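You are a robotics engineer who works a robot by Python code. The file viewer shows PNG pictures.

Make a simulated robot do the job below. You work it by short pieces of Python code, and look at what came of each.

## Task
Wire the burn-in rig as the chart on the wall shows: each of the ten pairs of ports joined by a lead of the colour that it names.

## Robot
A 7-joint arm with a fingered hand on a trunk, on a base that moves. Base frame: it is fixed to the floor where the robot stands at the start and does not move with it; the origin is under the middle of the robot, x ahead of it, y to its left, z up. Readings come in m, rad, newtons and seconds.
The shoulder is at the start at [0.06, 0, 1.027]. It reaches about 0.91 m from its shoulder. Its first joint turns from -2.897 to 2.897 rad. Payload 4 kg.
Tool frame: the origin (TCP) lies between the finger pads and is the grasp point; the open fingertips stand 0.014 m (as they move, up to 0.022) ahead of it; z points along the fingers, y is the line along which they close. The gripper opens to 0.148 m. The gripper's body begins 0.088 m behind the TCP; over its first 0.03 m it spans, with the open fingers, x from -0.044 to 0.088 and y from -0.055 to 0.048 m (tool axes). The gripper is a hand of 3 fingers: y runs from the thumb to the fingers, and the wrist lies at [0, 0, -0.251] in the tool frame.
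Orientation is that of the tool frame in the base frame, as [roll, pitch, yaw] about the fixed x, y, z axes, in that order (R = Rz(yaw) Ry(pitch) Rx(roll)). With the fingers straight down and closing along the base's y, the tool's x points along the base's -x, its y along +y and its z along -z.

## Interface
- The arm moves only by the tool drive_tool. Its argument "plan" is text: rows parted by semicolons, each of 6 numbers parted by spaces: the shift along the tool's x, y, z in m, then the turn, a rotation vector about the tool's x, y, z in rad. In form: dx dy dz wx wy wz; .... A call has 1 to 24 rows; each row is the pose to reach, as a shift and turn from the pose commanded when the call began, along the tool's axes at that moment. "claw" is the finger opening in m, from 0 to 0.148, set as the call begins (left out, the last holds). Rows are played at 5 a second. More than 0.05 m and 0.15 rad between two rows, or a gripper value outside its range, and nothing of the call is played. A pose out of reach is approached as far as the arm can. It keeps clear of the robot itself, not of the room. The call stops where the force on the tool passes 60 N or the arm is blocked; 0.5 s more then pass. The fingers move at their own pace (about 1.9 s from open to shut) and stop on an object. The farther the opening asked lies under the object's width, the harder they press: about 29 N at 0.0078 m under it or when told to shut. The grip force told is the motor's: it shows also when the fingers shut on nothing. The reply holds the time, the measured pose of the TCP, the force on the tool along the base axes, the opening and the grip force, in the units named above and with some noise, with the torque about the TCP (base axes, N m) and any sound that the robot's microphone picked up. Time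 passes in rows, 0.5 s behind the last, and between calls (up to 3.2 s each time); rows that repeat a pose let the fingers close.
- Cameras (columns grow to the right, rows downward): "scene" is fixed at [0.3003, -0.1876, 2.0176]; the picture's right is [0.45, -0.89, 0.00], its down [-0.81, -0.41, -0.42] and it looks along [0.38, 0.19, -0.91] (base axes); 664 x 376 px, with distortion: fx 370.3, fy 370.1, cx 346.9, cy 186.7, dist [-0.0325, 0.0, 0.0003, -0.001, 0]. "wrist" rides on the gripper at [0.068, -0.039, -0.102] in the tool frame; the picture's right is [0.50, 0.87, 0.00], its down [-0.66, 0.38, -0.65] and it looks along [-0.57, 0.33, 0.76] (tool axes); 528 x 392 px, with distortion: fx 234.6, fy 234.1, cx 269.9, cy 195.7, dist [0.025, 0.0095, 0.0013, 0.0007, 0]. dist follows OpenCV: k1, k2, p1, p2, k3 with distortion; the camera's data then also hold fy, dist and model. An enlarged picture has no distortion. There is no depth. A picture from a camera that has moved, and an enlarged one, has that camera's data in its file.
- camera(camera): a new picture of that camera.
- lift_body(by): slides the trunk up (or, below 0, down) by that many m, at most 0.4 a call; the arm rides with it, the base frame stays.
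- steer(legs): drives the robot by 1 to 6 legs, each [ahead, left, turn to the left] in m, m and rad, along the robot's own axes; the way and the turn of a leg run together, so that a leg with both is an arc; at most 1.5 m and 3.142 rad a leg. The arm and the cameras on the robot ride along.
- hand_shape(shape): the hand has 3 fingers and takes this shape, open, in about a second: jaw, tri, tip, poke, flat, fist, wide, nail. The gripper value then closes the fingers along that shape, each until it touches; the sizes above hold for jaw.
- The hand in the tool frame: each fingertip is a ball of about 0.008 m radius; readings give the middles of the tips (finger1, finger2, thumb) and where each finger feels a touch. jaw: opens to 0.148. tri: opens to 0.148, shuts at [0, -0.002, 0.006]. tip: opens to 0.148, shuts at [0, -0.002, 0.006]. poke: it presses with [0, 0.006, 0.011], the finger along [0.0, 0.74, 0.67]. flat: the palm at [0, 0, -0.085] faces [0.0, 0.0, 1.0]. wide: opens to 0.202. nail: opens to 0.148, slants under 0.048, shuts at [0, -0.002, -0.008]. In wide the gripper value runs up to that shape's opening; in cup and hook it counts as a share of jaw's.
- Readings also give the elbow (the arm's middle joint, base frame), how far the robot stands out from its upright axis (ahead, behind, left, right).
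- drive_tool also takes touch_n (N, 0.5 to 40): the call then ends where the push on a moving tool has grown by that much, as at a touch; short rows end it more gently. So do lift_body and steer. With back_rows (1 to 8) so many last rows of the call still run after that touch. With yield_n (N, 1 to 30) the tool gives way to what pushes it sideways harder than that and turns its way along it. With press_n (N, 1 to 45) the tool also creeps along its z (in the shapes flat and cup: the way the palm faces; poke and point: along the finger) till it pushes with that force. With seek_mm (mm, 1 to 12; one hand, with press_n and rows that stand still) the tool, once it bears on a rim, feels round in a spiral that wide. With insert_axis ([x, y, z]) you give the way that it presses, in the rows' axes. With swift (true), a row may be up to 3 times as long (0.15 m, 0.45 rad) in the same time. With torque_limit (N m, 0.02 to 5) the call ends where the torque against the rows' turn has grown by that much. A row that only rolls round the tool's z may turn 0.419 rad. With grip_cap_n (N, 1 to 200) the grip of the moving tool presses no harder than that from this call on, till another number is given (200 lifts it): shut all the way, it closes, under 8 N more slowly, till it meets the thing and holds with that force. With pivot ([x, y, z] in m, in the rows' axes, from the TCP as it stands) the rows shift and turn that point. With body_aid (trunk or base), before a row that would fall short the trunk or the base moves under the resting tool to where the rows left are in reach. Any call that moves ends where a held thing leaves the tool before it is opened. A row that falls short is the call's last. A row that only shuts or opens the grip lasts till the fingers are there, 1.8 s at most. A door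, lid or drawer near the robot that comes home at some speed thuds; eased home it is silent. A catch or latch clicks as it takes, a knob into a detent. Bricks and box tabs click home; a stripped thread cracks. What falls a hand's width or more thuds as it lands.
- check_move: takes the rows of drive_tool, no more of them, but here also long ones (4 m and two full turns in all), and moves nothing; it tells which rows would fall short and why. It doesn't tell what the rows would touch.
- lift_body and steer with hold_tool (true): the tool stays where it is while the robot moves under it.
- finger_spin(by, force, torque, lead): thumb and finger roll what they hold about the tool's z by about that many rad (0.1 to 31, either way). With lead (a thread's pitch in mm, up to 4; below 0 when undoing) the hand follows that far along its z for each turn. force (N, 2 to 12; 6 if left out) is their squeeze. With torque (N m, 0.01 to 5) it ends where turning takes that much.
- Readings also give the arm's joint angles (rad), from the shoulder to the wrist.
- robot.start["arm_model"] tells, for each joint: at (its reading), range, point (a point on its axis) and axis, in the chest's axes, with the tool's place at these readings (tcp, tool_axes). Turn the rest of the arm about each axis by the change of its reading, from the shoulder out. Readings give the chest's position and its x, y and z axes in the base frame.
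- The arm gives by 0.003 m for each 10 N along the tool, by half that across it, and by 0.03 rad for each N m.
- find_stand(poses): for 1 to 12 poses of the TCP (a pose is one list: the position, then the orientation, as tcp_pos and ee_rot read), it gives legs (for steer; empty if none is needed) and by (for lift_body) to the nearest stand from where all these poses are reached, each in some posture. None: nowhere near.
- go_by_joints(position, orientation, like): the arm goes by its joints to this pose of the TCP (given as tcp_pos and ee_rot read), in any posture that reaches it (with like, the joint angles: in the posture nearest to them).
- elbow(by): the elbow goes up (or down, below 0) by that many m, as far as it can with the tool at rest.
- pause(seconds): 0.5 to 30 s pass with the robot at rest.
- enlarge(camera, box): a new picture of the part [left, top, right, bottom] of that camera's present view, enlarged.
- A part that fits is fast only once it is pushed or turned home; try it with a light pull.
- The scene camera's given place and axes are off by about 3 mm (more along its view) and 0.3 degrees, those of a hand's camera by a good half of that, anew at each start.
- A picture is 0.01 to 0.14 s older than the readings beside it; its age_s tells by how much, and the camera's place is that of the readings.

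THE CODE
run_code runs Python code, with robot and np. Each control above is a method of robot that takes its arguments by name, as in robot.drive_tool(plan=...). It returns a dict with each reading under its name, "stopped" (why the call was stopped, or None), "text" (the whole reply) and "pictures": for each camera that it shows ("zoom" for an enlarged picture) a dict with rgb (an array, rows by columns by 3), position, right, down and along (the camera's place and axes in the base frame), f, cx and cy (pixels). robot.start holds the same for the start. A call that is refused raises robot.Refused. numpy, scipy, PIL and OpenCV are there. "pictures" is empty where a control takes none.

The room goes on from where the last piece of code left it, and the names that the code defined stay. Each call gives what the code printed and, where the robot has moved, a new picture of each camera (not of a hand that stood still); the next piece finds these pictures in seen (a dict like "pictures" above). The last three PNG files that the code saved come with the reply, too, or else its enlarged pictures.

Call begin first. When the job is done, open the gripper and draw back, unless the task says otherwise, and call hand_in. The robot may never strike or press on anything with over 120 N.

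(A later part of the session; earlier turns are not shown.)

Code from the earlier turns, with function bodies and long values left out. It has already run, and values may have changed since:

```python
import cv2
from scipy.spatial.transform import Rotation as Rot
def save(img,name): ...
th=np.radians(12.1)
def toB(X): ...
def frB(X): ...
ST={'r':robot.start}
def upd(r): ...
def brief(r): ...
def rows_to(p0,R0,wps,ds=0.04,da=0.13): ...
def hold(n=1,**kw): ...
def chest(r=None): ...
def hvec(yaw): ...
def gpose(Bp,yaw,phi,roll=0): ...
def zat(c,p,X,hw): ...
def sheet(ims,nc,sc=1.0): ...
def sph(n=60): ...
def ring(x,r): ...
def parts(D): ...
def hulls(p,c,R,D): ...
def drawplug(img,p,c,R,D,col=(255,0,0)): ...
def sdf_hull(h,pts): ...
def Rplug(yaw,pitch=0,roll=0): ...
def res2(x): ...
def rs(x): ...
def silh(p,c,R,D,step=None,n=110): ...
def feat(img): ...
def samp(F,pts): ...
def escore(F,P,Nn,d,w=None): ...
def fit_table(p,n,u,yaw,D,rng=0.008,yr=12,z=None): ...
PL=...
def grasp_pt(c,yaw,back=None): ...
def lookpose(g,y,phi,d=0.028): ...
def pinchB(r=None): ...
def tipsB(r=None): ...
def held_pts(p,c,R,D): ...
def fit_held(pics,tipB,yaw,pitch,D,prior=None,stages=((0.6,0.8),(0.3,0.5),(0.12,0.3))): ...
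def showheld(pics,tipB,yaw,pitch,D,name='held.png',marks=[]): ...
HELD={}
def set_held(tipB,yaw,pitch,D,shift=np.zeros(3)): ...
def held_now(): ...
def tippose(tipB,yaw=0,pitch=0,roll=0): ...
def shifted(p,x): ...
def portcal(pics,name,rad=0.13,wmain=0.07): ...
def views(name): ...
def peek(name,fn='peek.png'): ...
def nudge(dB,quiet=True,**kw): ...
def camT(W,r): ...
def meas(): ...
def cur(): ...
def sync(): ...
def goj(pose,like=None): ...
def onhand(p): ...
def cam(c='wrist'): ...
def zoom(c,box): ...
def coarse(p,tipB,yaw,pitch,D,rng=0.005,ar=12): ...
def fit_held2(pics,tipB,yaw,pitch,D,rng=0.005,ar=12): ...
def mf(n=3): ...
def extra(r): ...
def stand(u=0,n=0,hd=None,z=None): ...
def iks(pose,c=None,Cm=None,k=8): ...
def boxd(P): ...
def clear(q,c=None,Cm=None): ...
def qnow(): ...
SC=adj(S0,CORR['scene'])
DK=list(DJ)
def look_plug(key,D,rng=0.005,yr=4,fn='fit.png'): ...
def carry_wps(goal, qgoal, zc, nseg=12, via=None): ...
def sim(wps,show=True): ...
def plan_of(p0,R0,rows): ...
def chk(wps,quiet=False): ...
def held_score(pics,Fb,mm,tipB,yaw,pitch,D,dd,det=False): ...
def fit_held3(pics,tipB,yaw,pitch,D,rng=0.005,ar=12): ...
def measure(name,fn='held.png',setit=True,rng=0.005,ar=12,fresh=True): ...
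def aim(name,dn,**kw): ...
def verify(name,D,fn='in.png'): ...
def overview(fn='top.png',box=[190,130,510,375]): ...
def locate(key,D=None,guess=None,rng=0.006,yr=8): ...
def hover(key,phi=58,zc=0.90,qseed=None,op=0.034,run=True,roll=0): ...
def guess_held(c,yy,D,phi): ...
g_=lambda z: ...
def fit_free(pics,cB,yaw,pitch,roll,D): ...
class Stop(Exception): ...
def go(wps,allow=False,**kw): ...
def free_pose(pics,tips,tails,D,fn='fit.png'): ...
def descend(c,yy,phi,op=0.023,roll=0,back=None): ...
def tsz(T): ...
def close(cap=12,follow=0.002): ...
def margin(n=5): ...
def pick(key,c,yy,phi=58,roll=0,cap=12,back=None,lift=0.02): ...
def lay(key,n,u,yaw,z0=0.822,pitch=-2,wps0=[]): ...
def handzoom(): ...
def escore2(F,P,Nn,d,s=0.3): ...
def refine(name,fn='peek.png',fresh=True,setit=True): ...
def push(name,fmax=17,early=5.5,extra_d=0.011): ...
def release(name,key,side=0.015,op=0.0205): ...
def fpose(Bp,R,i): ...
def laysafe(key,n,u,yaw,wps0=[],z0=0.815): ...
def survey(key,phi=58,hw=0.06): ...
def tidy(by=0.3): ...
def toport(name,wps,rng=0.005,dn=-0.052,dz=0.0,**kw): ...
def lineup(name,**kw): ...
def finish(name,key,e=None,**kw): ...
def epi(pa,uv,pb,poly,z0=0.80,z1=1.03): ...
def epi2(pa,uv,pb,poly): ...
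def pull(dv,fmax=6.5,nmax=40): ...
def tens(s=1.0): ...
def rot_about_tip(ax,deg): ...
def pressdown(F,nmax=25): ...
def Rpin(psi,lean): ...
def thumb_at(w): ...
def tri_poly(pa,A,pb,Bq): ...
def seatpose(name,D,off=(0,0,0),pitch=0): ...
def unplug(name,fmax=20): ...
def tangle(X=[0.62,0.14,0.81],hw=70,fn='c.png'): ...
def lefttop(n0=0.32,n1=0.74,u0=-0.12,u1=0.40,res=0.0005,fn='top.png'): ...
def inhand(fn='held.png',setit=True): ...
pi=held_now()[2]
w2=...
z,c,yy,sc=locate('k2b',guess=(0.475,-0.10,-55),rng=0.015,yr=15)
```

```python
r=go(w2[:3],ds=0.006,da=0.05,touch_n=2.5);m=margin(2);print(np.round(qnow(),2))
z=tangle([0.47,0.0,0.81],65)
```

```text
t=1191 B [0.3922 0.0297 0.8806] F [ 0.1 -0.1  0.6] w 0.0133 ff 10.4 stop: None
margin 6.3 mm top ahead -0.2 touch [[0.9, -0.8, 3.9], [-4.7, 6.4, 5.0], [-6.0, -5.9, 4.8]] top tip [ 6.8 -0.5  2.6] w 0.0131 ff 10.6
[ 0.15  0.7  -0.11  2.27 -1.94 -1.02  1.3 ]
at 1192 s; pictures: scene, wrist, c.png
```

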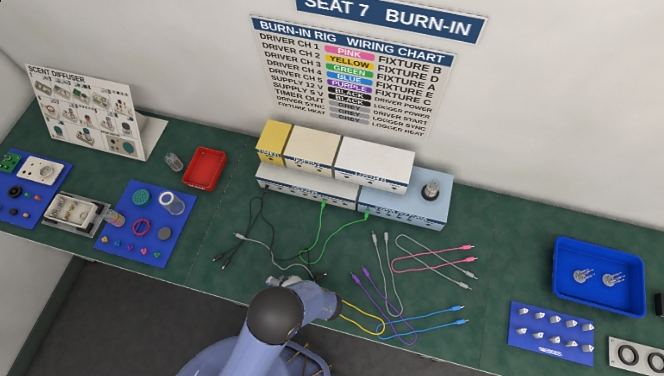

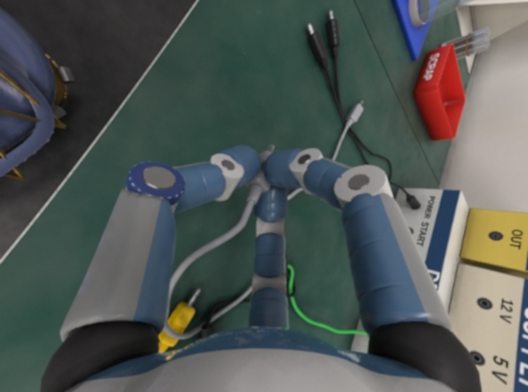

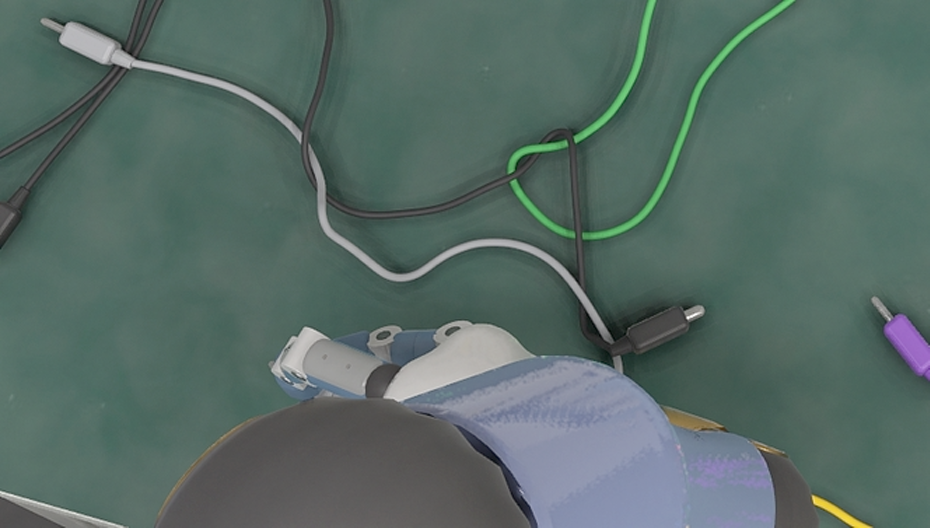

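```python
r=go([tippose([0.40,0.08,0.835],76,-24),tippose([0.40,0.09,0.808],78,-21)],ds=0.005,da=0.04,touch_n=2.5)
for z in np.arange(0.807,0.797,-0.001):
    f,r=mf(2)
    if f[2]>1.2: break
    go(tippose([0.40,0.09,z],78,-21),quiet=True)
print('laid at',z,f,tipsB())
hold(1,claw=0.023);hold(3);HELD.clear();PL['g1b']=(0.394,0.063,78)
r=nudge([0,0,0.02],ds=0.004,touch_n=2);survey('g1b')
```

```text
t=1195 B [0.3965 0.0567 0.8235] F [-0.  -0.7  0.5] w 0.0136 ff 10.3 stop: None
laid at 0.799 [-0.0014 -0.102   2.36  ] [[0.3966 0.0603 0.8209]
 [0.4076 0.0554 0.8104]
 [0.3856 0.0565 0.81  ]]
at 1209 s; pictures: scene, wrist, a.png
```

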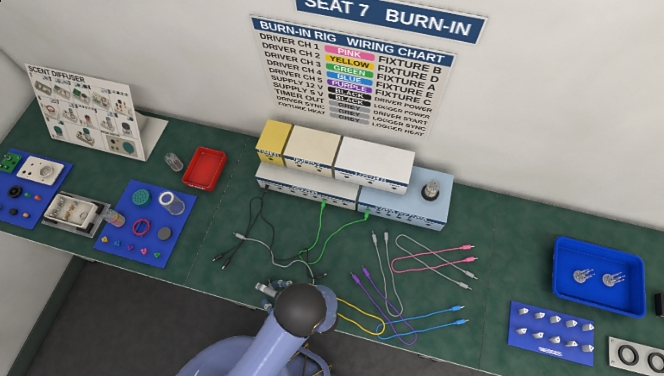

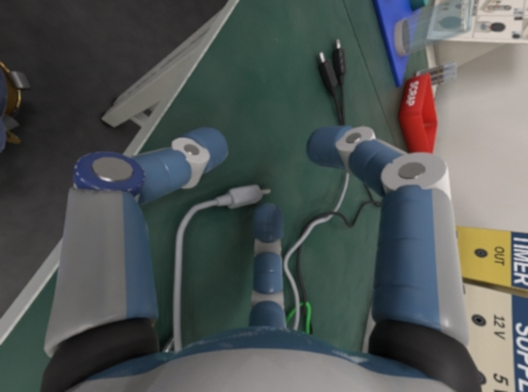

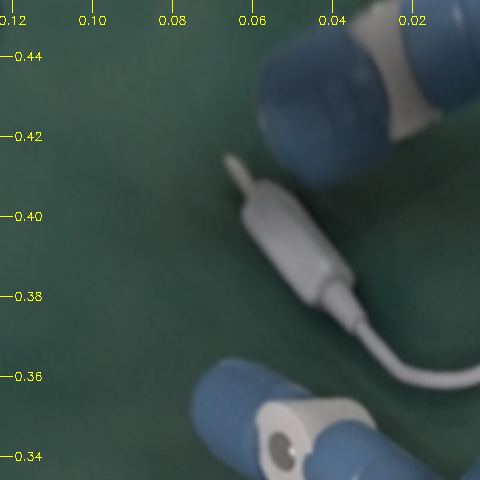

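```python
PL['g1b']=(0.393,0.049,37)
r=nudge([0.0,0,0.05],ds=0.015)
wps=[gpose([0.46,-0.02,0.93],45,50),gpose([0.52,-0.1,0.93],0,50),gpose([0.49,-0.1,0.91],-50,48)]
print(sim(wps),chk(wps));r=go(wps,ds=0.03,da=0.1)
ok=hover('k2b',48,0.90)
if ok: tidy();c,yy,sc=look_plug('k2b',DK,rng=0.008,yr=10)
```

```text
[ 0.46 -0.02  0.93] yaw 45 pitch -40 [ 0.2   0.45 -0.08  2.42 -1.5  -0.86  1.41] 0.0 0.16
[ 0.52 -0.1   0.93] yaw 0 pitch -40 [ 0.    0.43 -0.1   2.48 -0.43 -0.67  1.22] 0.0 0.16
[ 0.49 -0.1   0.91] yaw -50 pitch -42 [-0.66  0.54 -0.3   2.36  1.29 -0.6   0.77] 0.0 0.143
every row is in reach
0.143 True
t=1215 B [ 0.4911 -0.1004  0.9214] F [0.8 0.2 0.1] w 0.0511 ff 0.0 stop: None
q goal [-0.47  0.65 -0.06  2.37  1.25 -0.76  0.91] 4.811188752381707e-07 {'wrist': 0.127, 'fore': 0.127, 'palm': 0.043, 'cam': 0.096}
every row is in reach
least clearance 0.065
t=1218 B [ 0.4805 -0.0903  0.8444] F [0.1 0.3 0.2] w 0.0334 ff 0.1 stop: None
[-0.66  0.8  -0.24  2.3   1.22 -0.67  1.05]
elbow [0.304 0.097 1.33 ] [-0.66  0.8  -0.24  2.3   1.22 -0.66  1.06] None ['out of reach, approached as far as the arm can: row 1'] tcp-cmd [-0.2  0.3  2.6]
plug k2b [ 0.4659 -0.1034  0.8062] -49.3 score 0.20 vs map [-7.7  1.8] 4.1
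at 1219 s; pictures: scene, wrist, fit.png
```

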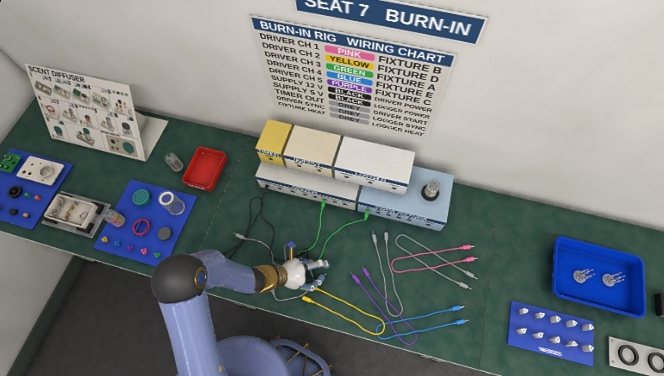

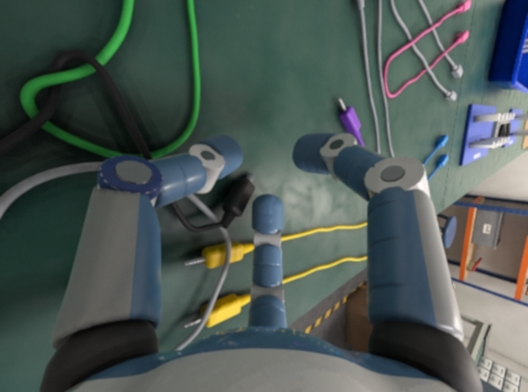

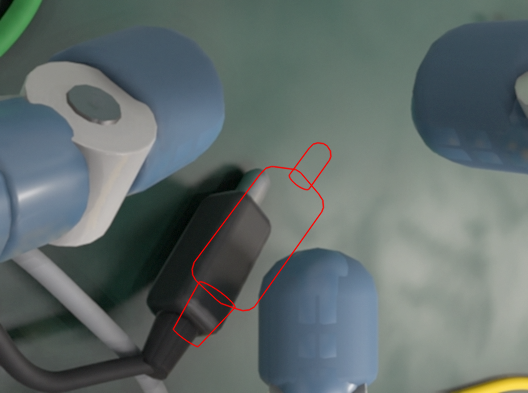

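```python
X=frB([0.463,-0.092,0.812])
r=go(lookpose(grasp_pt([0.462,-0.09,0.815],-53),-53,48,0.035),ds=0.01,claw=0.05);hold(3)
W1=cam();y1=zat('wrist',W1,X,70)
r=go(lookpose(grasp_pt([0.462,-0.09,0.815],-10),-10,35,0.04),ds=0.01,da=0.08);hold(3)
W2=cam();y2=zat('wrist',W2,X,70)
save(sheet([g_(y1),g_(y2)],2),'a.png');print(np.round(qnow(),2))
```

```text
t=1220 B [ 0.4684 -0.0722  0.854 ] F [ 0.4 -0.4 -0.4] w 0.0501 ff 0.0 stop: None
t=1223 B [ 0.4622 -0.069   0.8604] F [-0.1  0.5 -0.5] w 0.0501 ff 0.0 stop: None
[-0.19  0.56 -0.1   2.53 -0.   -0.56  1.13]
at 1224 s; pictures: scene, wrist, a.png
```

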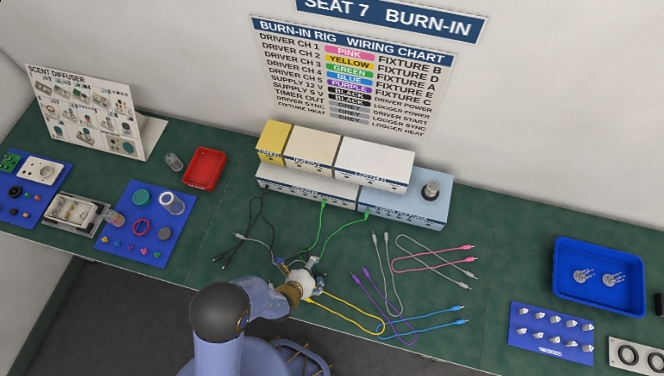

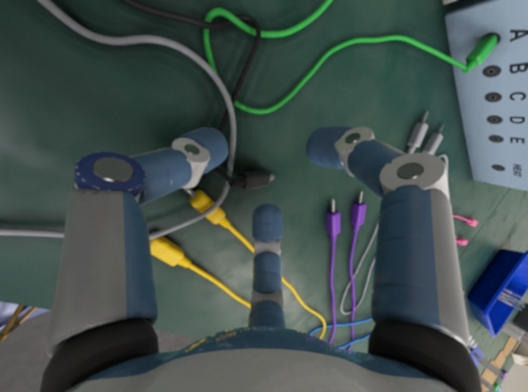

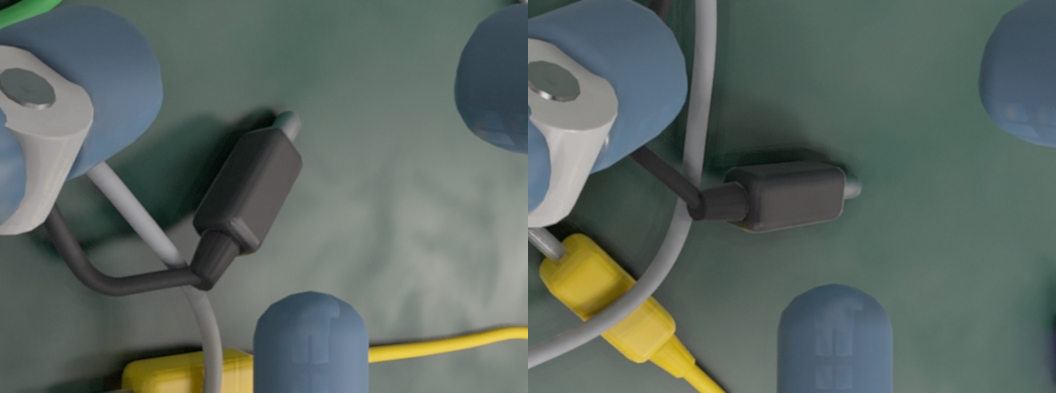

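```python
x=free_pose([y1,y2],[(293,116),(334,187)],[(201,281),(169,207)],DK)
```

```text
[ 0.4768 -0.1147  0.7952] [ 0.4489 -0.0767  0.8109] [0.0009 0.0009 0.0004 0.0004] 0.04971941374917681 -53.72652849620082 -18.459123083561177
[ 0.4628 -0.0955  0.8033] [-53.83 -16.12 -34.89   0.85]
[ 0.4627 -0.0957  0.8025] [-52.98 -15.51   8.49   0.96]
[ 0.4625 -0.0952  0.8028] [-52.94 -14.98  -0.02   0.95]
at 1224 s; pictures: fit.png
```

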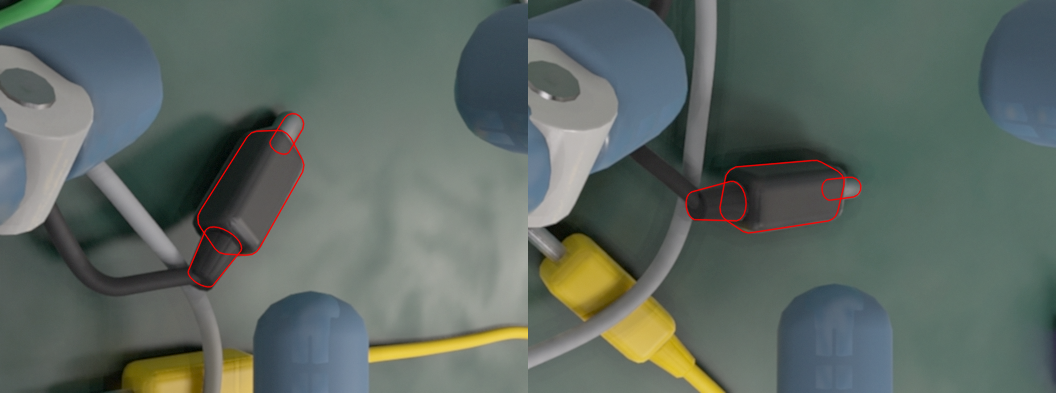

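```python
v=frB(x[0])-y1['position'];cB=toB(y1['position']+v*(0.8091-y1['position'][2])/v[2]);print(cB)
yy=-53;phi=37;g=cB-toB(hvec(yy))*0.005;g[2]=0.8125
r=go([gpose(g+[0,0,0.045],yy,phi),gpose(g+[0,0,0.02],yy,phi)],ds=0.01,da=0.08,claw=0.025);hold(2)
W=cam();zp=zat('wrist',W,frB(cB),70)
save(drawplug(g_(zp),zp,frB(cB),Rplug(yy,-15.5,5),DK),'fit.png');print(tipsB(),np.round(qnow(),2))
```

```text
[ 0.464  -0.0911  0.8091]
t=1227 B [ 0.4624 -0.0905  0.8441] F [-0.5  0.5  0. ] w 0.0236 ff 0.0 stop: None
[[ 0.4746 -0.1062  0.851 ]
 [ 0.4454 -0.0977  0.8327]
 [ 0.473  -0.076   0.8331]] [-0.74  0.72 -0.42  2.34  1.14 -0.35  1.06]
at 1228 s; pictures: scene, wrist, fit.png
```

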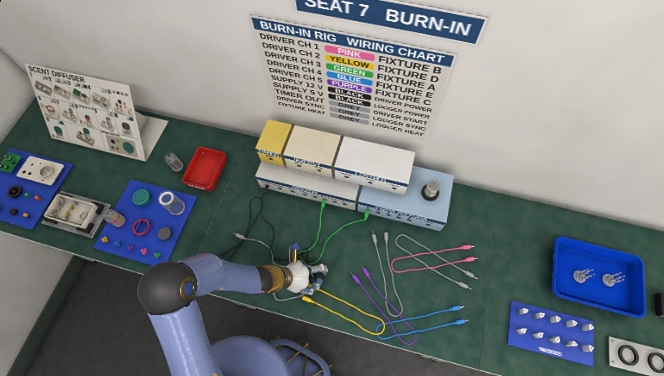

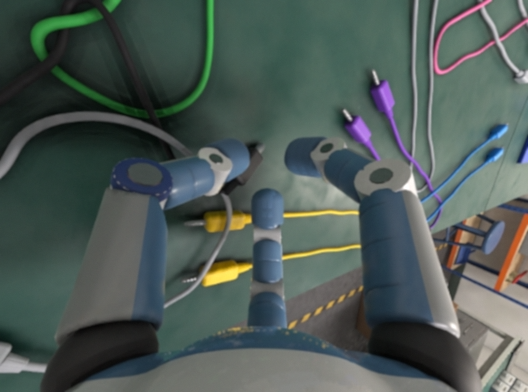

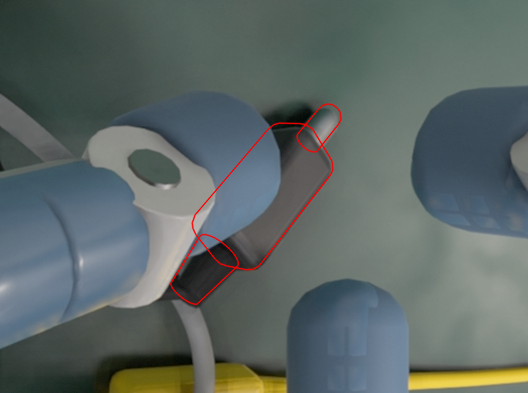

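```python
r=go(gpose(g,yy,phi),ds=0.003,touch_n=2,claw=0.021);f,r=mf(2);print(f,tsz(r.get('touch')),tipsB())
r=hold(4,claw=0.006,grip_cap_n=15);r=hold(4)
print('closed: w',r['width'],'ff',r['finger_force'],'F',np.round(toB(r['mean force']),1),'tips',tsz(r['fingertips']),'touch',tsz(r.get('touch')));print(tipsB())
set_held(cB+toB(Rplug(yy,-15.5)[:,0])*0.0235,yy,-15.5,DK)
r=nudge([0,0,0.012],ds=0.004,touch_n=2);m=margin(2);res=inhand()
```

```text
t=1230 B [ 0.4621 -0.0899  0.824 ] F [-0.3  0.3  1.3] w 0.0205 ff 0.1 stop: None
[ 0.0321 -0.3751  1.16  ] [None, [-21.1, 27.5, -2.1], None] [[ 0.4736 -0.1046  0.8301]
 [ 0.4479 -0.0958  0.815 ]
 [ 0.4719 -0.0777  0.8135]]
closed: w 0.0069 ff 3.4 F [ 0.  -0.   0.8] tips [[4.9, -0.3, 3.4], [-4.3, 12.3, 6.3], [-6.1, -10.7, 5.8]] touch [[1.3, 1.1, 9.2], [-5.0, 8.5, 5.7], [-5.6, -5.1, 6.1]]
[[ 0.466  -0.0942  0.8244]
 [ 0.4526 -0.0974  0.8165]
 [ 0.4698 -0.0821  0.8158]]
held: tip(t,s,z) [ 7.6029 -0.     30.3682] ax [0.6088 0.     0.7934] phi 52.5
touch [None, [-4.7, 7.9, 7.2], [-6.3, -4.5, 6.3]] w 0.006
(array([ 0.479 , -0.1124,  0.8134]), np.float64(-52.98746446955405), np.float64(-11.84161193138159), array([0.28, 0.36, 0.57, 0.26], dtype=float32))
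held: tip(t,s,z) [ 9.4246  0.8823 33.563 ] ax [ 0.6581 -0.0002  0.7529] phi 48.8
tips above plug axis [17.   8.   6.5] behind the pin tip [-23.9 -30.3 -31. ]
at 1236 s; pictures: scene, wrist, held.png
```

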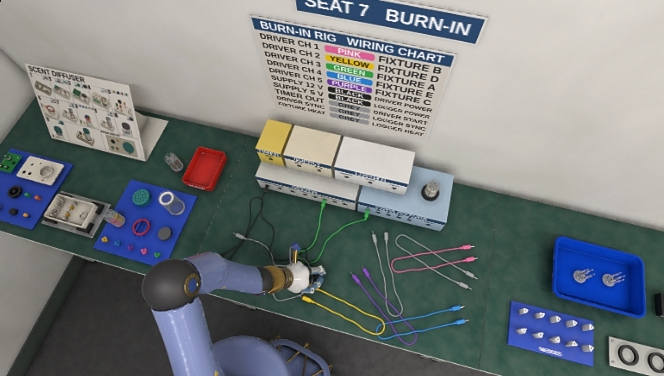

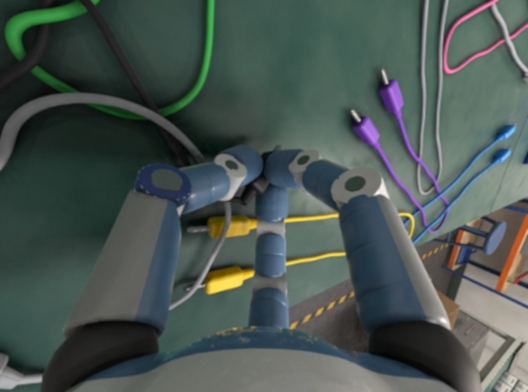

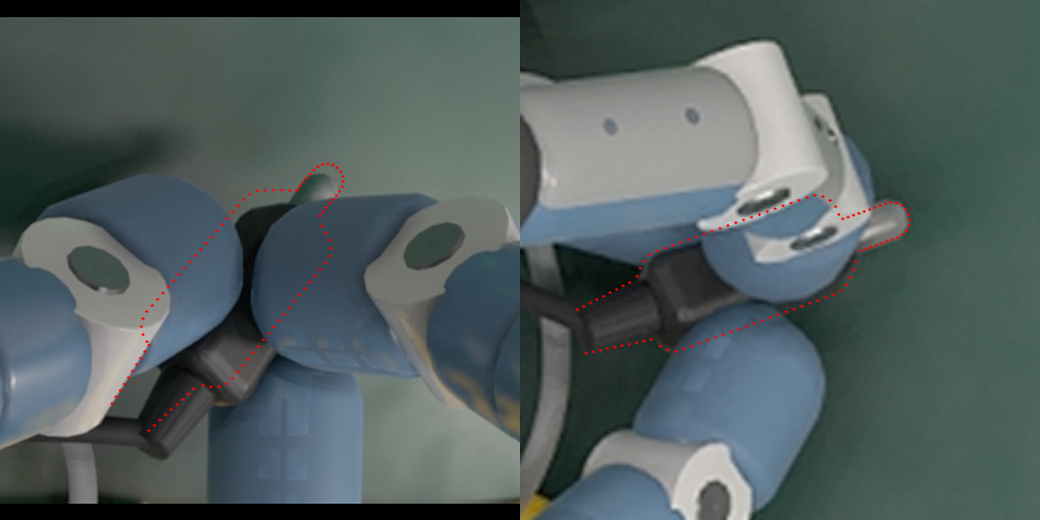

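```python
def bootpose(bB,yaw,pitch):
    D=HELD['D'];return tippose(np.array(bB)+toB(Rplug(yaw,pitch)[:,0])*(D[0]+D[4]+D[6]),yaw,pitch)
pi=held_now()[2]
wps=[bootpose([0.449,-0.073,0.843],-53,pi),bootpose([0.44,-0.055,0.845],0,pi),bootpose([0.425,-0.025,0.843],65,pi)]
print(sim(wps),chk(wps));r=go(wps,ds=0.005,da=0.05,touch_n=2.5);m=margin(1);print(np.round(qnow(),2))
W=cam();save(cv2.resize(g_(zoom('wrist',[100,60,420,330])),None,fx=1.5,fy=1.5),'a.png')
```

```text
[ 0.459 -0.085  0.844] yaw -53 pitch -12 [-0.77  0.68 -0.44  2.35  1.22 -0.34  0.97] 0.0 0.091
[ 0.455 -0.054  0.846] yaw -0 pitch -12 [-0.17  0.58 -0.12  2.56 -0.23 -0.65  1.16] 0.0 0.093
[ 0.431 -0.011  0.844] yaw 65 pitch -12 [ 0.17  0.65 -0.02  2.28 -1.8  -0.68  1.39] 0.0 0.091
every row is in reach
0.091 True
t=1246 B [ 0.4312 -0.0091  0.8563] F [ 1.2  0.5 -0.5] w 0.0066 ff 2.5 stop: None
touch [None, [-4.1, 7.9, 5.9], [-5.4, -4.2, 5.9]] w 0.0066
[ 0.14  0.64 -0.05  2.28 -1.79 -0.69  1.38]
at 1247 s; pictures: scene, wrist, a.png
```

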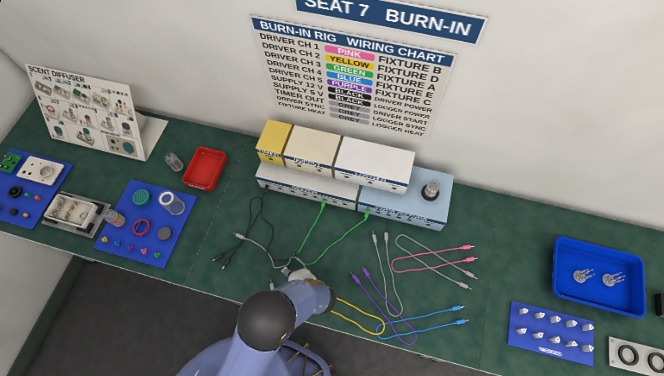

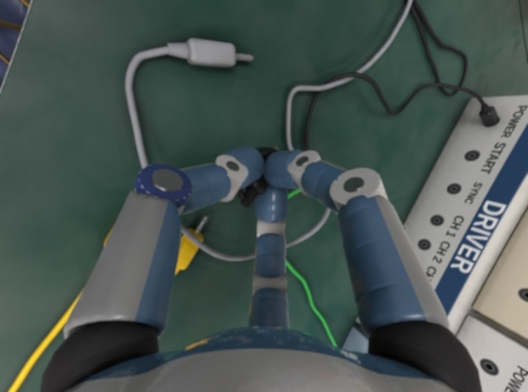

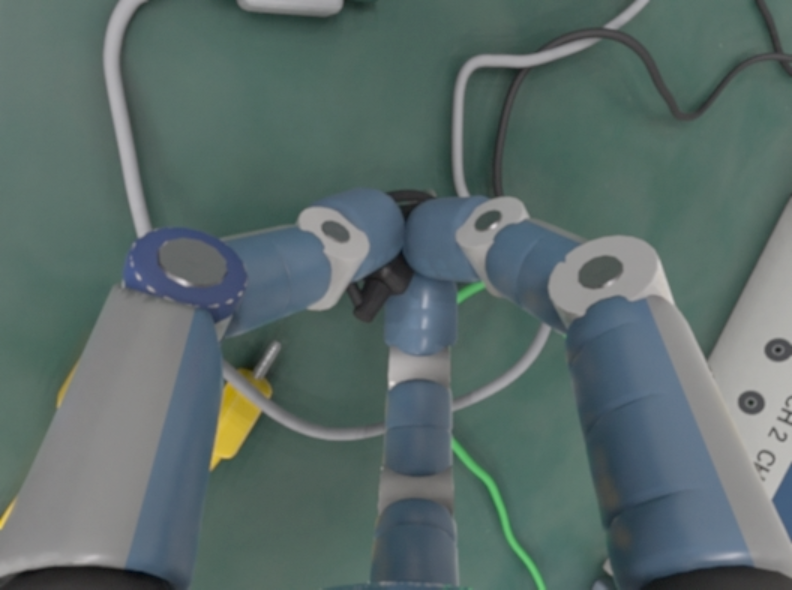

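```python
a=g_(zoom('wrist',[215,125,315,225]));b=g_(zat('scene',SC,frB([0.46,0.0,0.82]),45))
save(a,'a.png');save(b,'b.png');print(tipsB())
```

```text
[[ 0.4358 -0.0017  0.8575]
 [ 0.4441 -0.0146  0.8464]
 [ 0.423  -0.0051  0.848 ]]
at 1248 s; pictures: a.png, b.png
```

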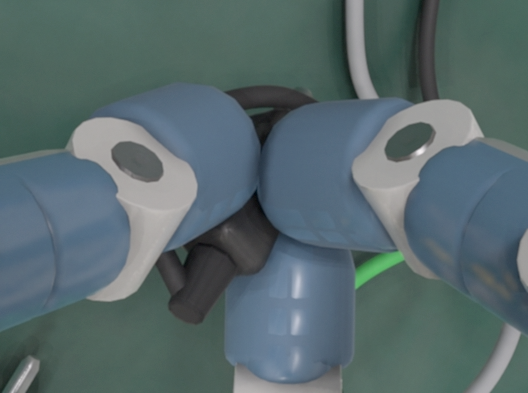

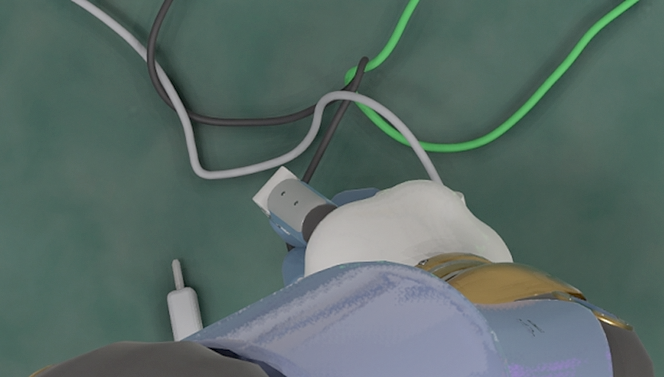

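```python
wps=[bootpose([0.43,-0.015,0.845],20,pi),bootpose([0.435,0.0,0.845],-40,pi),bootpose([0.437,0.012,0.843],-105,pi)]
print(sim(wps),chk(wps));r=go(wps,ds=0.005,da=0.06,touch_n=2.5);m=margin(1);print(np.round(qnow(),2))
save(cv2.resize(g_(zoom('wrist',[100,60,420,330])),None,fx=1.5,fy=1.5),'a.png');save(g_(zat('scene',SC,frB([0.46,0.0,0.82]),45)),'b.png')
```

```text
[ 0.444 -0.009  0.846] yaw 20 pitch -12 [-0.04  0.57 -0.01  2.56 -0.55 -0.65  1.06] 0.0 0.093
[ 0.447 -0.009  0.846] yaw -40 pitch -12 [-0.71  0.61 -0.17  2.43  1.15 -0.51  0.95] 0.0 0.093
[ 0.434 -0.003  0.844] yaw -105 pitch -12 [-0.61  0.79 -0.05  1.89  2.54 -0.96  0.56] 0.0 0.091
would fall short: row 2, 3 (row 2: joint 4 at its end (1 is at the shoulder); short by 0.003 m and 1.047 rad; another posture of the arm reaches the last pose; with body_aid the robot looks for a place from which the rows are in reach)
0.091 False
>> ['out of reach, approached as far as the arm can: row 15 (row 15: joint 4 at its end (1 is at the shoulder); short by 0.001 m and 0.052 rad)']
>> ['out of reach, approached as far as the arm can: row 2 (row 2: joint 4 at its end (1 is at the shoulder); short by 0.002 m and 0.07 rad)']
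>> ['out of reach, approached as far as the arm can: row 2 (row 2: joint 4 at its end (1 is at the shoulder); short by 0.002 m and 0.07 rad)']
!! off the commanded pose by [ 0.0207 -0.0023  0.0019] 2.0806201694946185
t=1253 B [ 0.4538 -0.0085  0.8563] F [-0.4  0.5 -0.3] w 0.0067 ff 3.5 stop: None
touch [None, [-5.1, 7.6, 6.3], [-5.4, -3.5, 5.6]] w 0.0067
[-0.12  0.57 -0.04  2.56 -0.41 -0.64  1.09]
at 1253 s; pictures: scene, wrist, a.png, b.png
```

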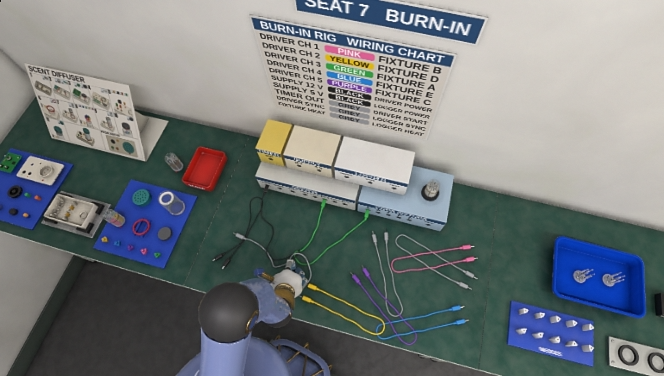

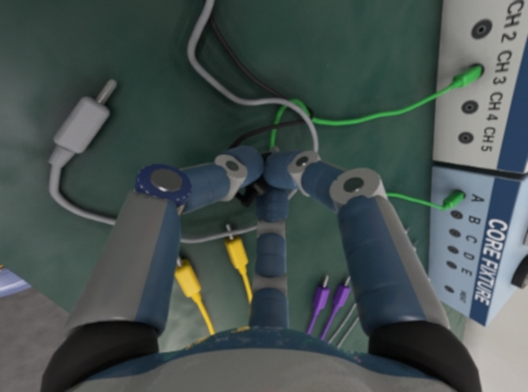

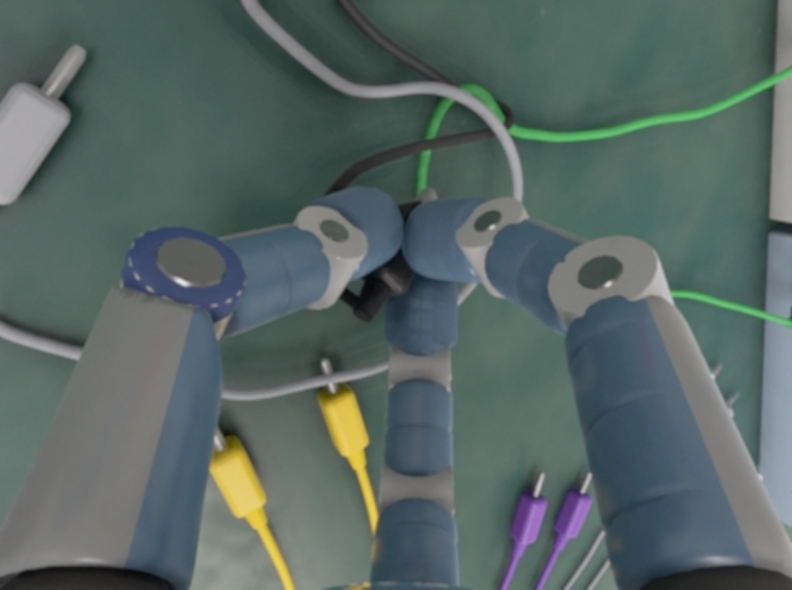

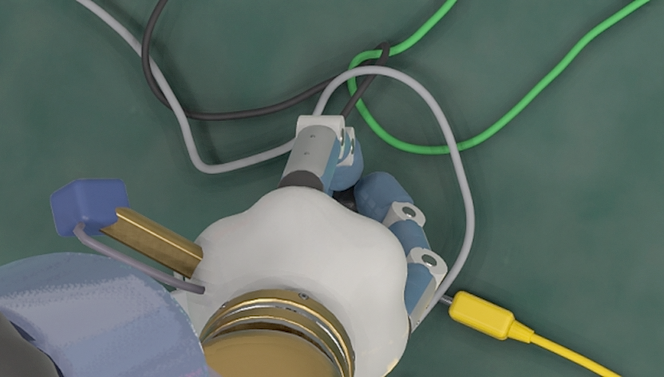

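```python
def _go(wps,ds=0.04,da=0.13,quiet=False,tol=0.005,**kw):
    p0,R0=cur()
    if isinstance(wps,tuple): wps=[wps]
    rows=rows_to(p0,R0,wps,ds,da)
    while rows:
        part,rows=rows[:24],rows[24:]
        r=upd(robot.drive_tool(plan=plan_of(p0,R0,part),**kw))
        if extra(r): print('>>',extra(r))
        if any('out of reach' in l for l in extra(r)):
            ST['cmd']=meas();brief(r);raise Stop('out of reach')
        if r['stopped']:
            ST['cmd']=(meas()[0],part[-1][1] if np.linalg.norm(Rot.from_matrix(part[-1][1].T@R0).as_rotvec())<1e-3 else meas()[1]);break
        p0,R0=part[-1];ST['cmd']=(p0,R0)
    if not r['stopped']:
        pm,Rm=meas();e=np.linalg.norm(pm-p0);a=np.linalg.norm(Rot.from_matrix(Rm.T@R0).as_rotvec())
        if e>tol or a>0.03: print('!! off the commanded pose by',toB(pm-p0),a)
    if not quiet: brief(r)
    return r
r=hold(2);sync();print(held_now())
wps=[bootpose([0.455,-0.015,0.852],10,pi),bootpose([0.46,-0.005,0.852],-30,pi),bootpose([0.445,0.005,0.848],-65,pi),bootpose([0.437,0.012,0.843],-105,pi)]
print(sim(wps));assert chk(wps)
r=go(wps,ds=0.005,da=0.06,touch_n=2.5);m=margin(1);print(np.round(qnow(),2))
save(cv2.resize(g_(zoom('wrist',[100,60,420,330])),None,fx=1.5,fy=1.5),'a.png');save(g_(zat('scene',SC,frB([0.46,0.0,0.82]),45)),'b.png')
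```

```text
(array([ 0.4807, -0.0027,  0.835 ]), np.float64(14.197914137625252), np.float64(-12.238685358494793))
[ 0.47  -0.011  0.853] yaw 10 pitch -12 [-0.15  0.56 -0.04  2.52 -0.32 -0.59  1.11] 0.0 0.1
[ 0.474 -0.012  0.853] yaw -30 pitch -12 [-0.7   0.6  -0.25  2.42  0.82 -0.45  1.04] 0.0 0.1
[ 0.452 -0.008  0.849] yaw -65 pitch -12 [-0.88  0.69 -0.31  2.2   2.07 -0.52  0.47] 0.0 0.096
[ 0.434 -0.003  0.844] yaw -105 pitch -12 [-0.59  0.79 -0.03  1.89  2.53 -0.96  0.57] 0.0 0.091
0.091
every row is in reach
t=1263 B [ 0.4324 -0.0065  0.8538] F [-0.3 -0.4  0.2] w 0.0067 ff 2.9 stop: None
touch [None, [-5.1, 7.9, 5.8], [-6.0, -2.9, 6.5]] w 0.0067
[-0.68  0.79 -0.15  1.9   2.62 -0.92  0.5 ]
at 1263 s; pictures: scene, wrist, a.png, b.png
```

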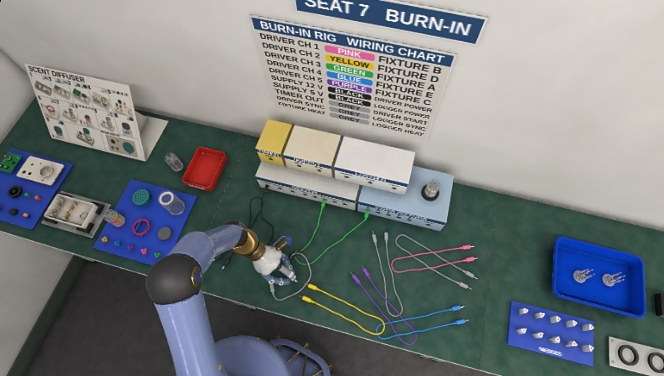

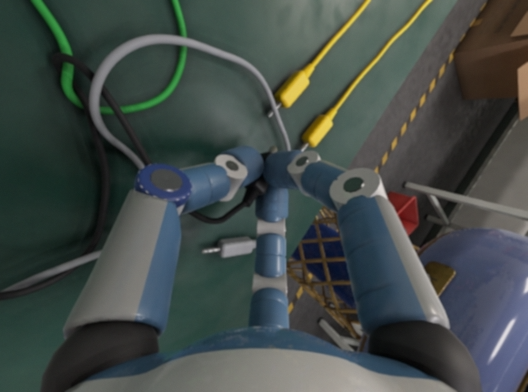

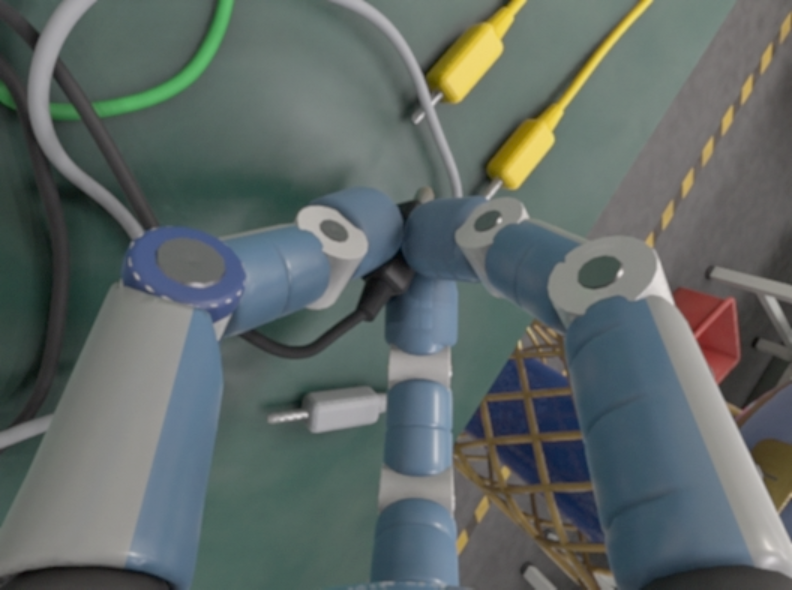

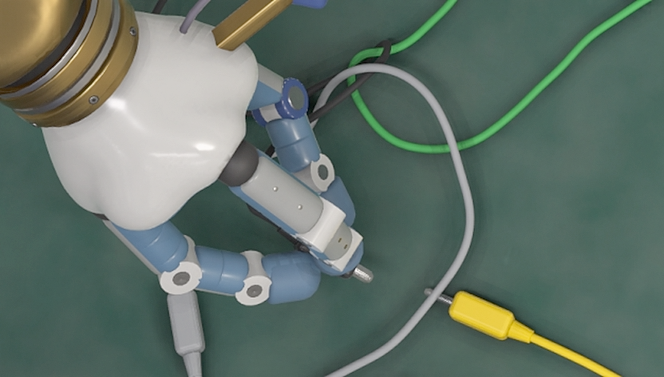

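```python
r=go(bootpose([0.44,0.016,0.818],-105,-5),ds=0.004,touch_n=2)
for z in np.arange(0.817,0.806,-0.001):
    f,r=mf(2)
    if f[2]>1.0: break
    go(bootpose([0.44,0.016,z],-105,-5),quiet=True)
print('laid at',z,f,tipsB())
hold(1,claw=0.021);hold(3);HELD.clear();PL['k2b']=(0.434,-0.007,-105)
r=nudge([0,0,0.025],ds=0.004,touch_n=2);r=nudge([0,0,0.05],ds=0.012,claw=0.034,touch_n=2)
wps=[gpose([0.50,-0.08,0.95],-60,50),gpose([0.55,-0.2,0.96],-20,45)]
print(sim(wps));assert chk(wps);r=go(wps,ds=0.03,da=0.1);lefttop()
```

```text
t=1265 B [ 0.4357 -0.0015  0.8297] F [ 0.3  0.3 -0.8] w 0.0067 ff 2.6 stop: None
laid at 0.8069999999999999 [-0.324   0.5399  1.04  ] [[ 0.4343 -0.0078  0.8235]
 [ 0.4233  0.0015  0.8139]
 [ 0.4455 -0.0045  0.8131]]
[ 0.5  -0.08  0.95] yaw -60 pitch -40 [-0.66  0.49 -0.19  2.22  1.76 -0.77  0.44] 0.0 0.18
[ 0.55 -0.2   0.96] yaw -20 pitch -45 [ 0.22  0.39  0.06  2.25  0.01 -0.28  1.01] 0.0 0.197
0.18
every row is in reach
t=1284 B [ 0.5504 -0.2009  0.9691] F [-0.6  0.1  0.4] w 0.0338 ff 0.1 stop: None
at 1284 s; pictures: scene, wrist, top.png
```

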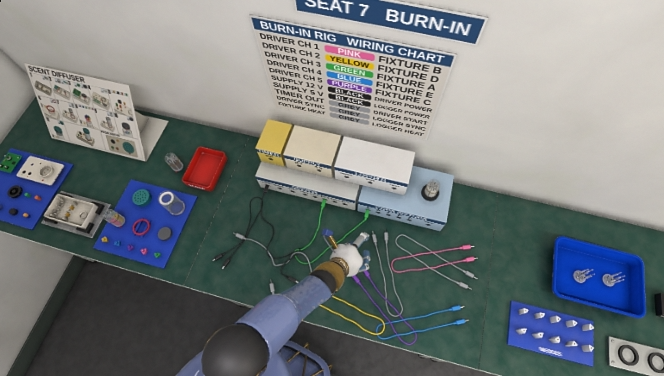

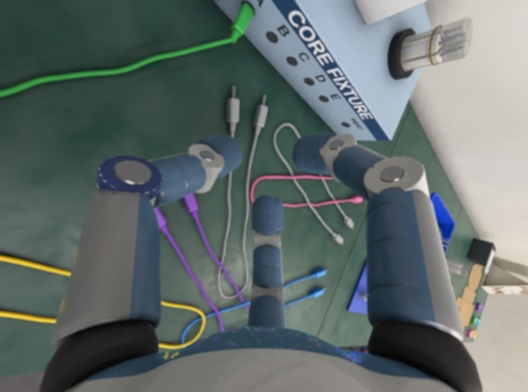

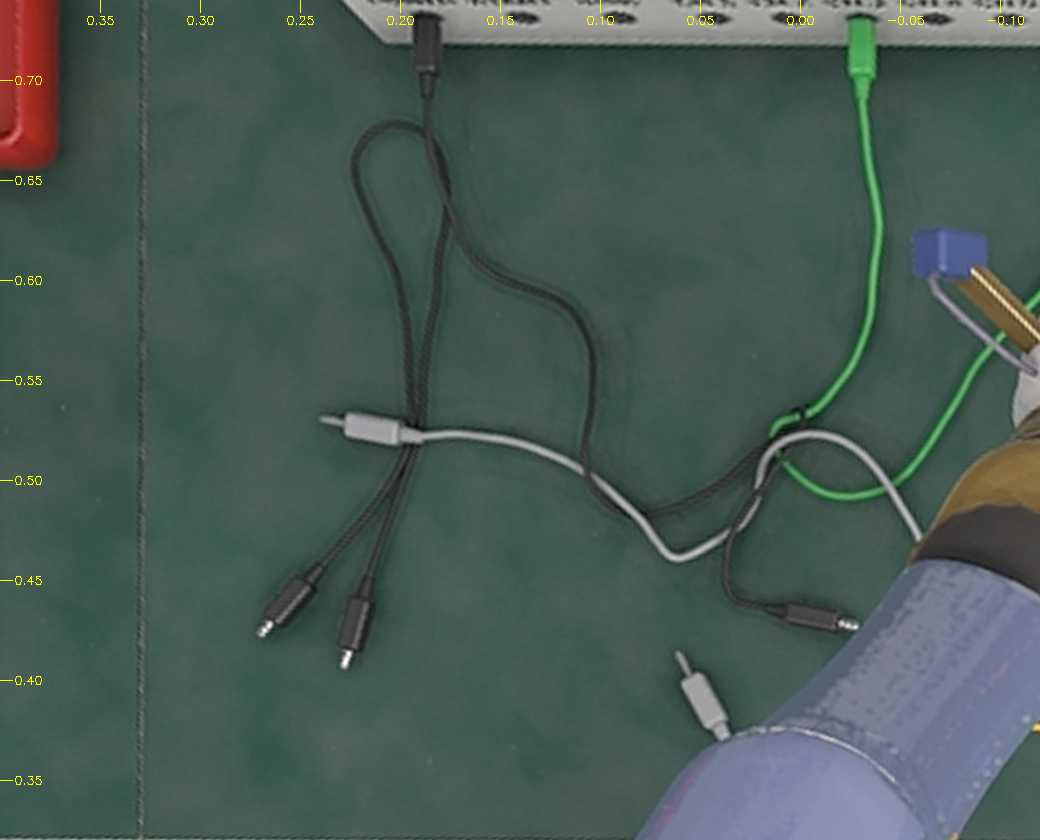

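```python
z=tangle([0.49,0.03,0.81],32)
```

```text
at 1284 s; pictures: c.png
```

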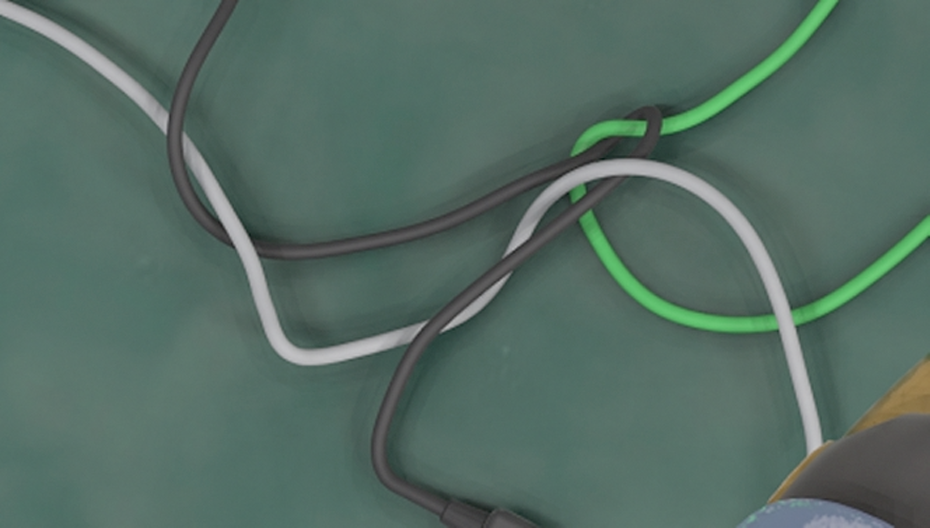

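```python
n,u,y=PL['g1b']
for phi in (58,52):
    P=gpose(grasp_pt([n,u,0.8095],y),y,phi);print(phi);print(iks(P))
```

```text
58
[]
52
[]
at 1284 s; pictures: none, as the robot has not moved
```

```python
r=upd(robot.pause(seconds=0.5));print(r['text']);print(np.degrees(th))
z=zoom('scene',[100,220,400,376]);save(cv2.resize(g_(z),None,fx=1.5,fy=1.5),'a.png')
n,u,y=PL['g1b'];P=gpose(grasp_pt([n,u,0.8095],y),y,58)
for uu,nn in((0.08,0),(0.12,0),(0.12,-0.02),(0,-0.05),(0,-0.08),(0.15,-0.02)):
    c_,C_=stand(uu,nn);print(uu,nn,[np.round(q,2).tolist() for q in iks(P,c_,C_,k=6)])
```

```text
time: 1285.0
tcp_pos: [0.5812, -0.0824, 0.9698]
ee_rot: [2.686, -0.661, 0.542]
contact_force: [0.1, 0.6, -0.1]
mean force: [0.13, -0.01, 0.11]
wrist_torque: [-0.01, 0.02, 0.01]
width: 0.0338
finger_force: 0.2
shape: tri
fingertips: [[0.0212, 0.0115, 0.0062], [-0.0217, 0.0128, 0.0063], [0.0003, -0.025, 0.0058]]
joint angles: [0.225, 0.4, 0.065, 2.246, -0.021, -0.286, 1.035]
elbow: [0.221, -0.0344, 1.4136]
trunk travel left (down, up): [-0.553, 0.037]
robot x, y, heading: [0.0025, -0.0014, 0.005]
stands out: [0.616, 0.285, 0.321, 0.261]
chest position: [0.001, -0.0005, 1.1179]
chest axes: [[1.0, 0.0, -0.0001], [0.0, 1.0, -0.0001], [0.0001, 0.0001, 1.0]]
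12.1
0.08 0 [[0.56, 1.01, 0.01, 2.51, -1.2, -1.11, 0.63], [1.34, 1.26, 0.65, 2.51, -1.05, -0.4, 0.15], [0.06, 1.1, -0.41, 2.51, 2.02, 1.52, -2.33], [1.52, 1.42, 0.78, 2.51, 2.59, 0.21, 2.7]]
0.12 0 [[0.59, 0.99, -0.07, 2.43, 1.8, 1.12, -2.39], [1.67, 1.46, 0.86, 2.43, 0.83, -0.03, -1.86], [0.52, 0.99, -0.13, 2.43, -1.33, -1.17, 0.76], [1.65, 1.44, 0.85, 2.43, -0.27, -0.02, -0.75]]
0.12 -0.02 [[1.46, 1.32, 0.77, 2.39, -1.36, -0.19, 0.46], [0.72, 0.98, 0.1, 2.39, -1.35, -0.96, 0.76]]
0 -0.05 [[0.25, 1.01, 0.11, 2.51, -0.84, -1.16, 0.64], [1.51, 1.95, 1.0, 2.51, -2.63, 0.61, 1.5], [1.11, 1.44, 0.8, 2.51, 2.75, 0.56, 2.77], [1.26, 1.61, 0.89, 2.51, -0.06, -0.51, -0.83]]
0 -0.08 [[0.67, 1.13, 0.53, 2.43, -0.75, -0.79, 0.35], [0.1, 0.98, 0.02, 2.43, -0.83, -1.17, 0.8], [1.4, 1.93, 1.07, 2.43, -2.61, 0.59, 1.56]]
0.15 -0.02 [[0.62, 0.97, -0.06, 2.33, -1.42, -1.08, 0.87]]
at 1285 s; pictures: scene, wrist, a.png
```

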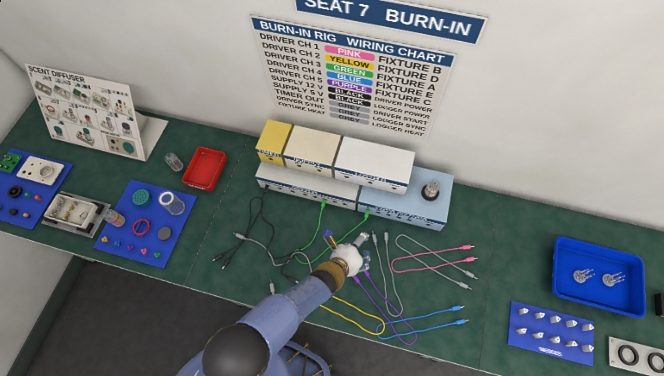

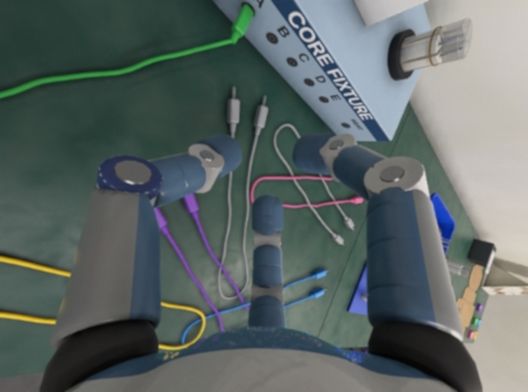

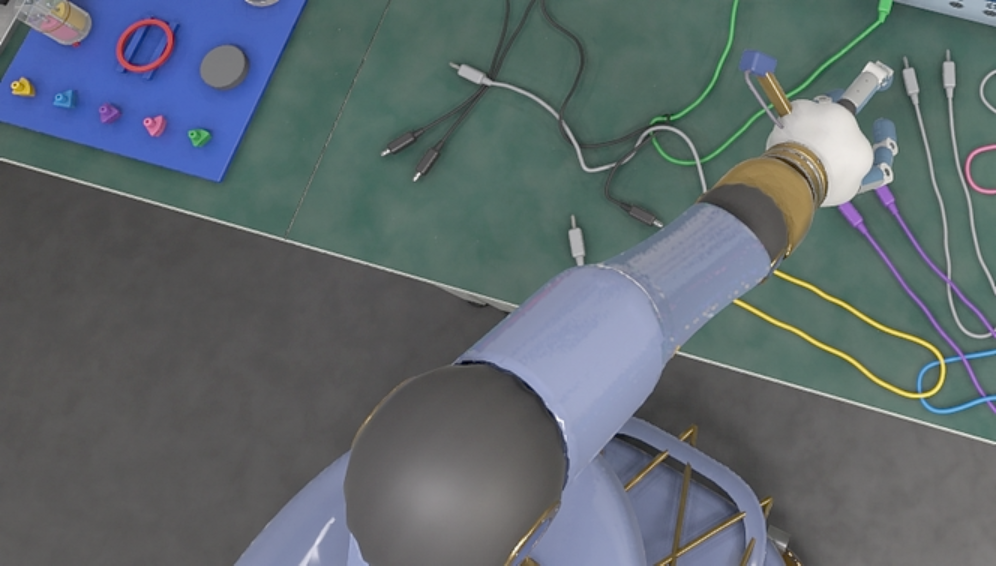

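```python
def base_to(n,u):
    r=upd(robot.pause(seconds=0.5));x,y,h=r['robot x, y, heading'];d=frB([n,u,0])[:2]-[x,y]
    leg=[float(d[0]*np.cos(h)+d[1]*np.sin(h)),float(-d[0]*np.sin(h)+d[1]*np.cos(h)),float(-h)]
    r=upd(robot.steer(legs=[leg]));print('steer',np.round(leg,3),r['stopped'],extra(r))
    r=upd(robot.pause(seconds=1.0));sync();print('robot',r['robot x, y, heading'],'chest',np.round(toB(chest()[0]),4),'tcp',np.round(toB(meas()[0]),4))
base_to(-0.03,0.13)
r=hold(2);print(toB(meas()[0]-cur()[0]))
W=cam();xw,kw=portcal([W],'CH4');print('wrist shift',toB(xw)*1e3,kw)
```

```text
steer [-0.058  0.123 -0.005] None []
robot [-0.0542, 0.1263, -0.007] chest [-0.03    0.1327  1.1178] tcp [ 0.5192 -0.0717  0.9688]
[0. 0. 0.]
wrist shift [-0.506  -0.8015 -0.0773] ['CH5']
at 1289 s; pictures: scene, wrist
```

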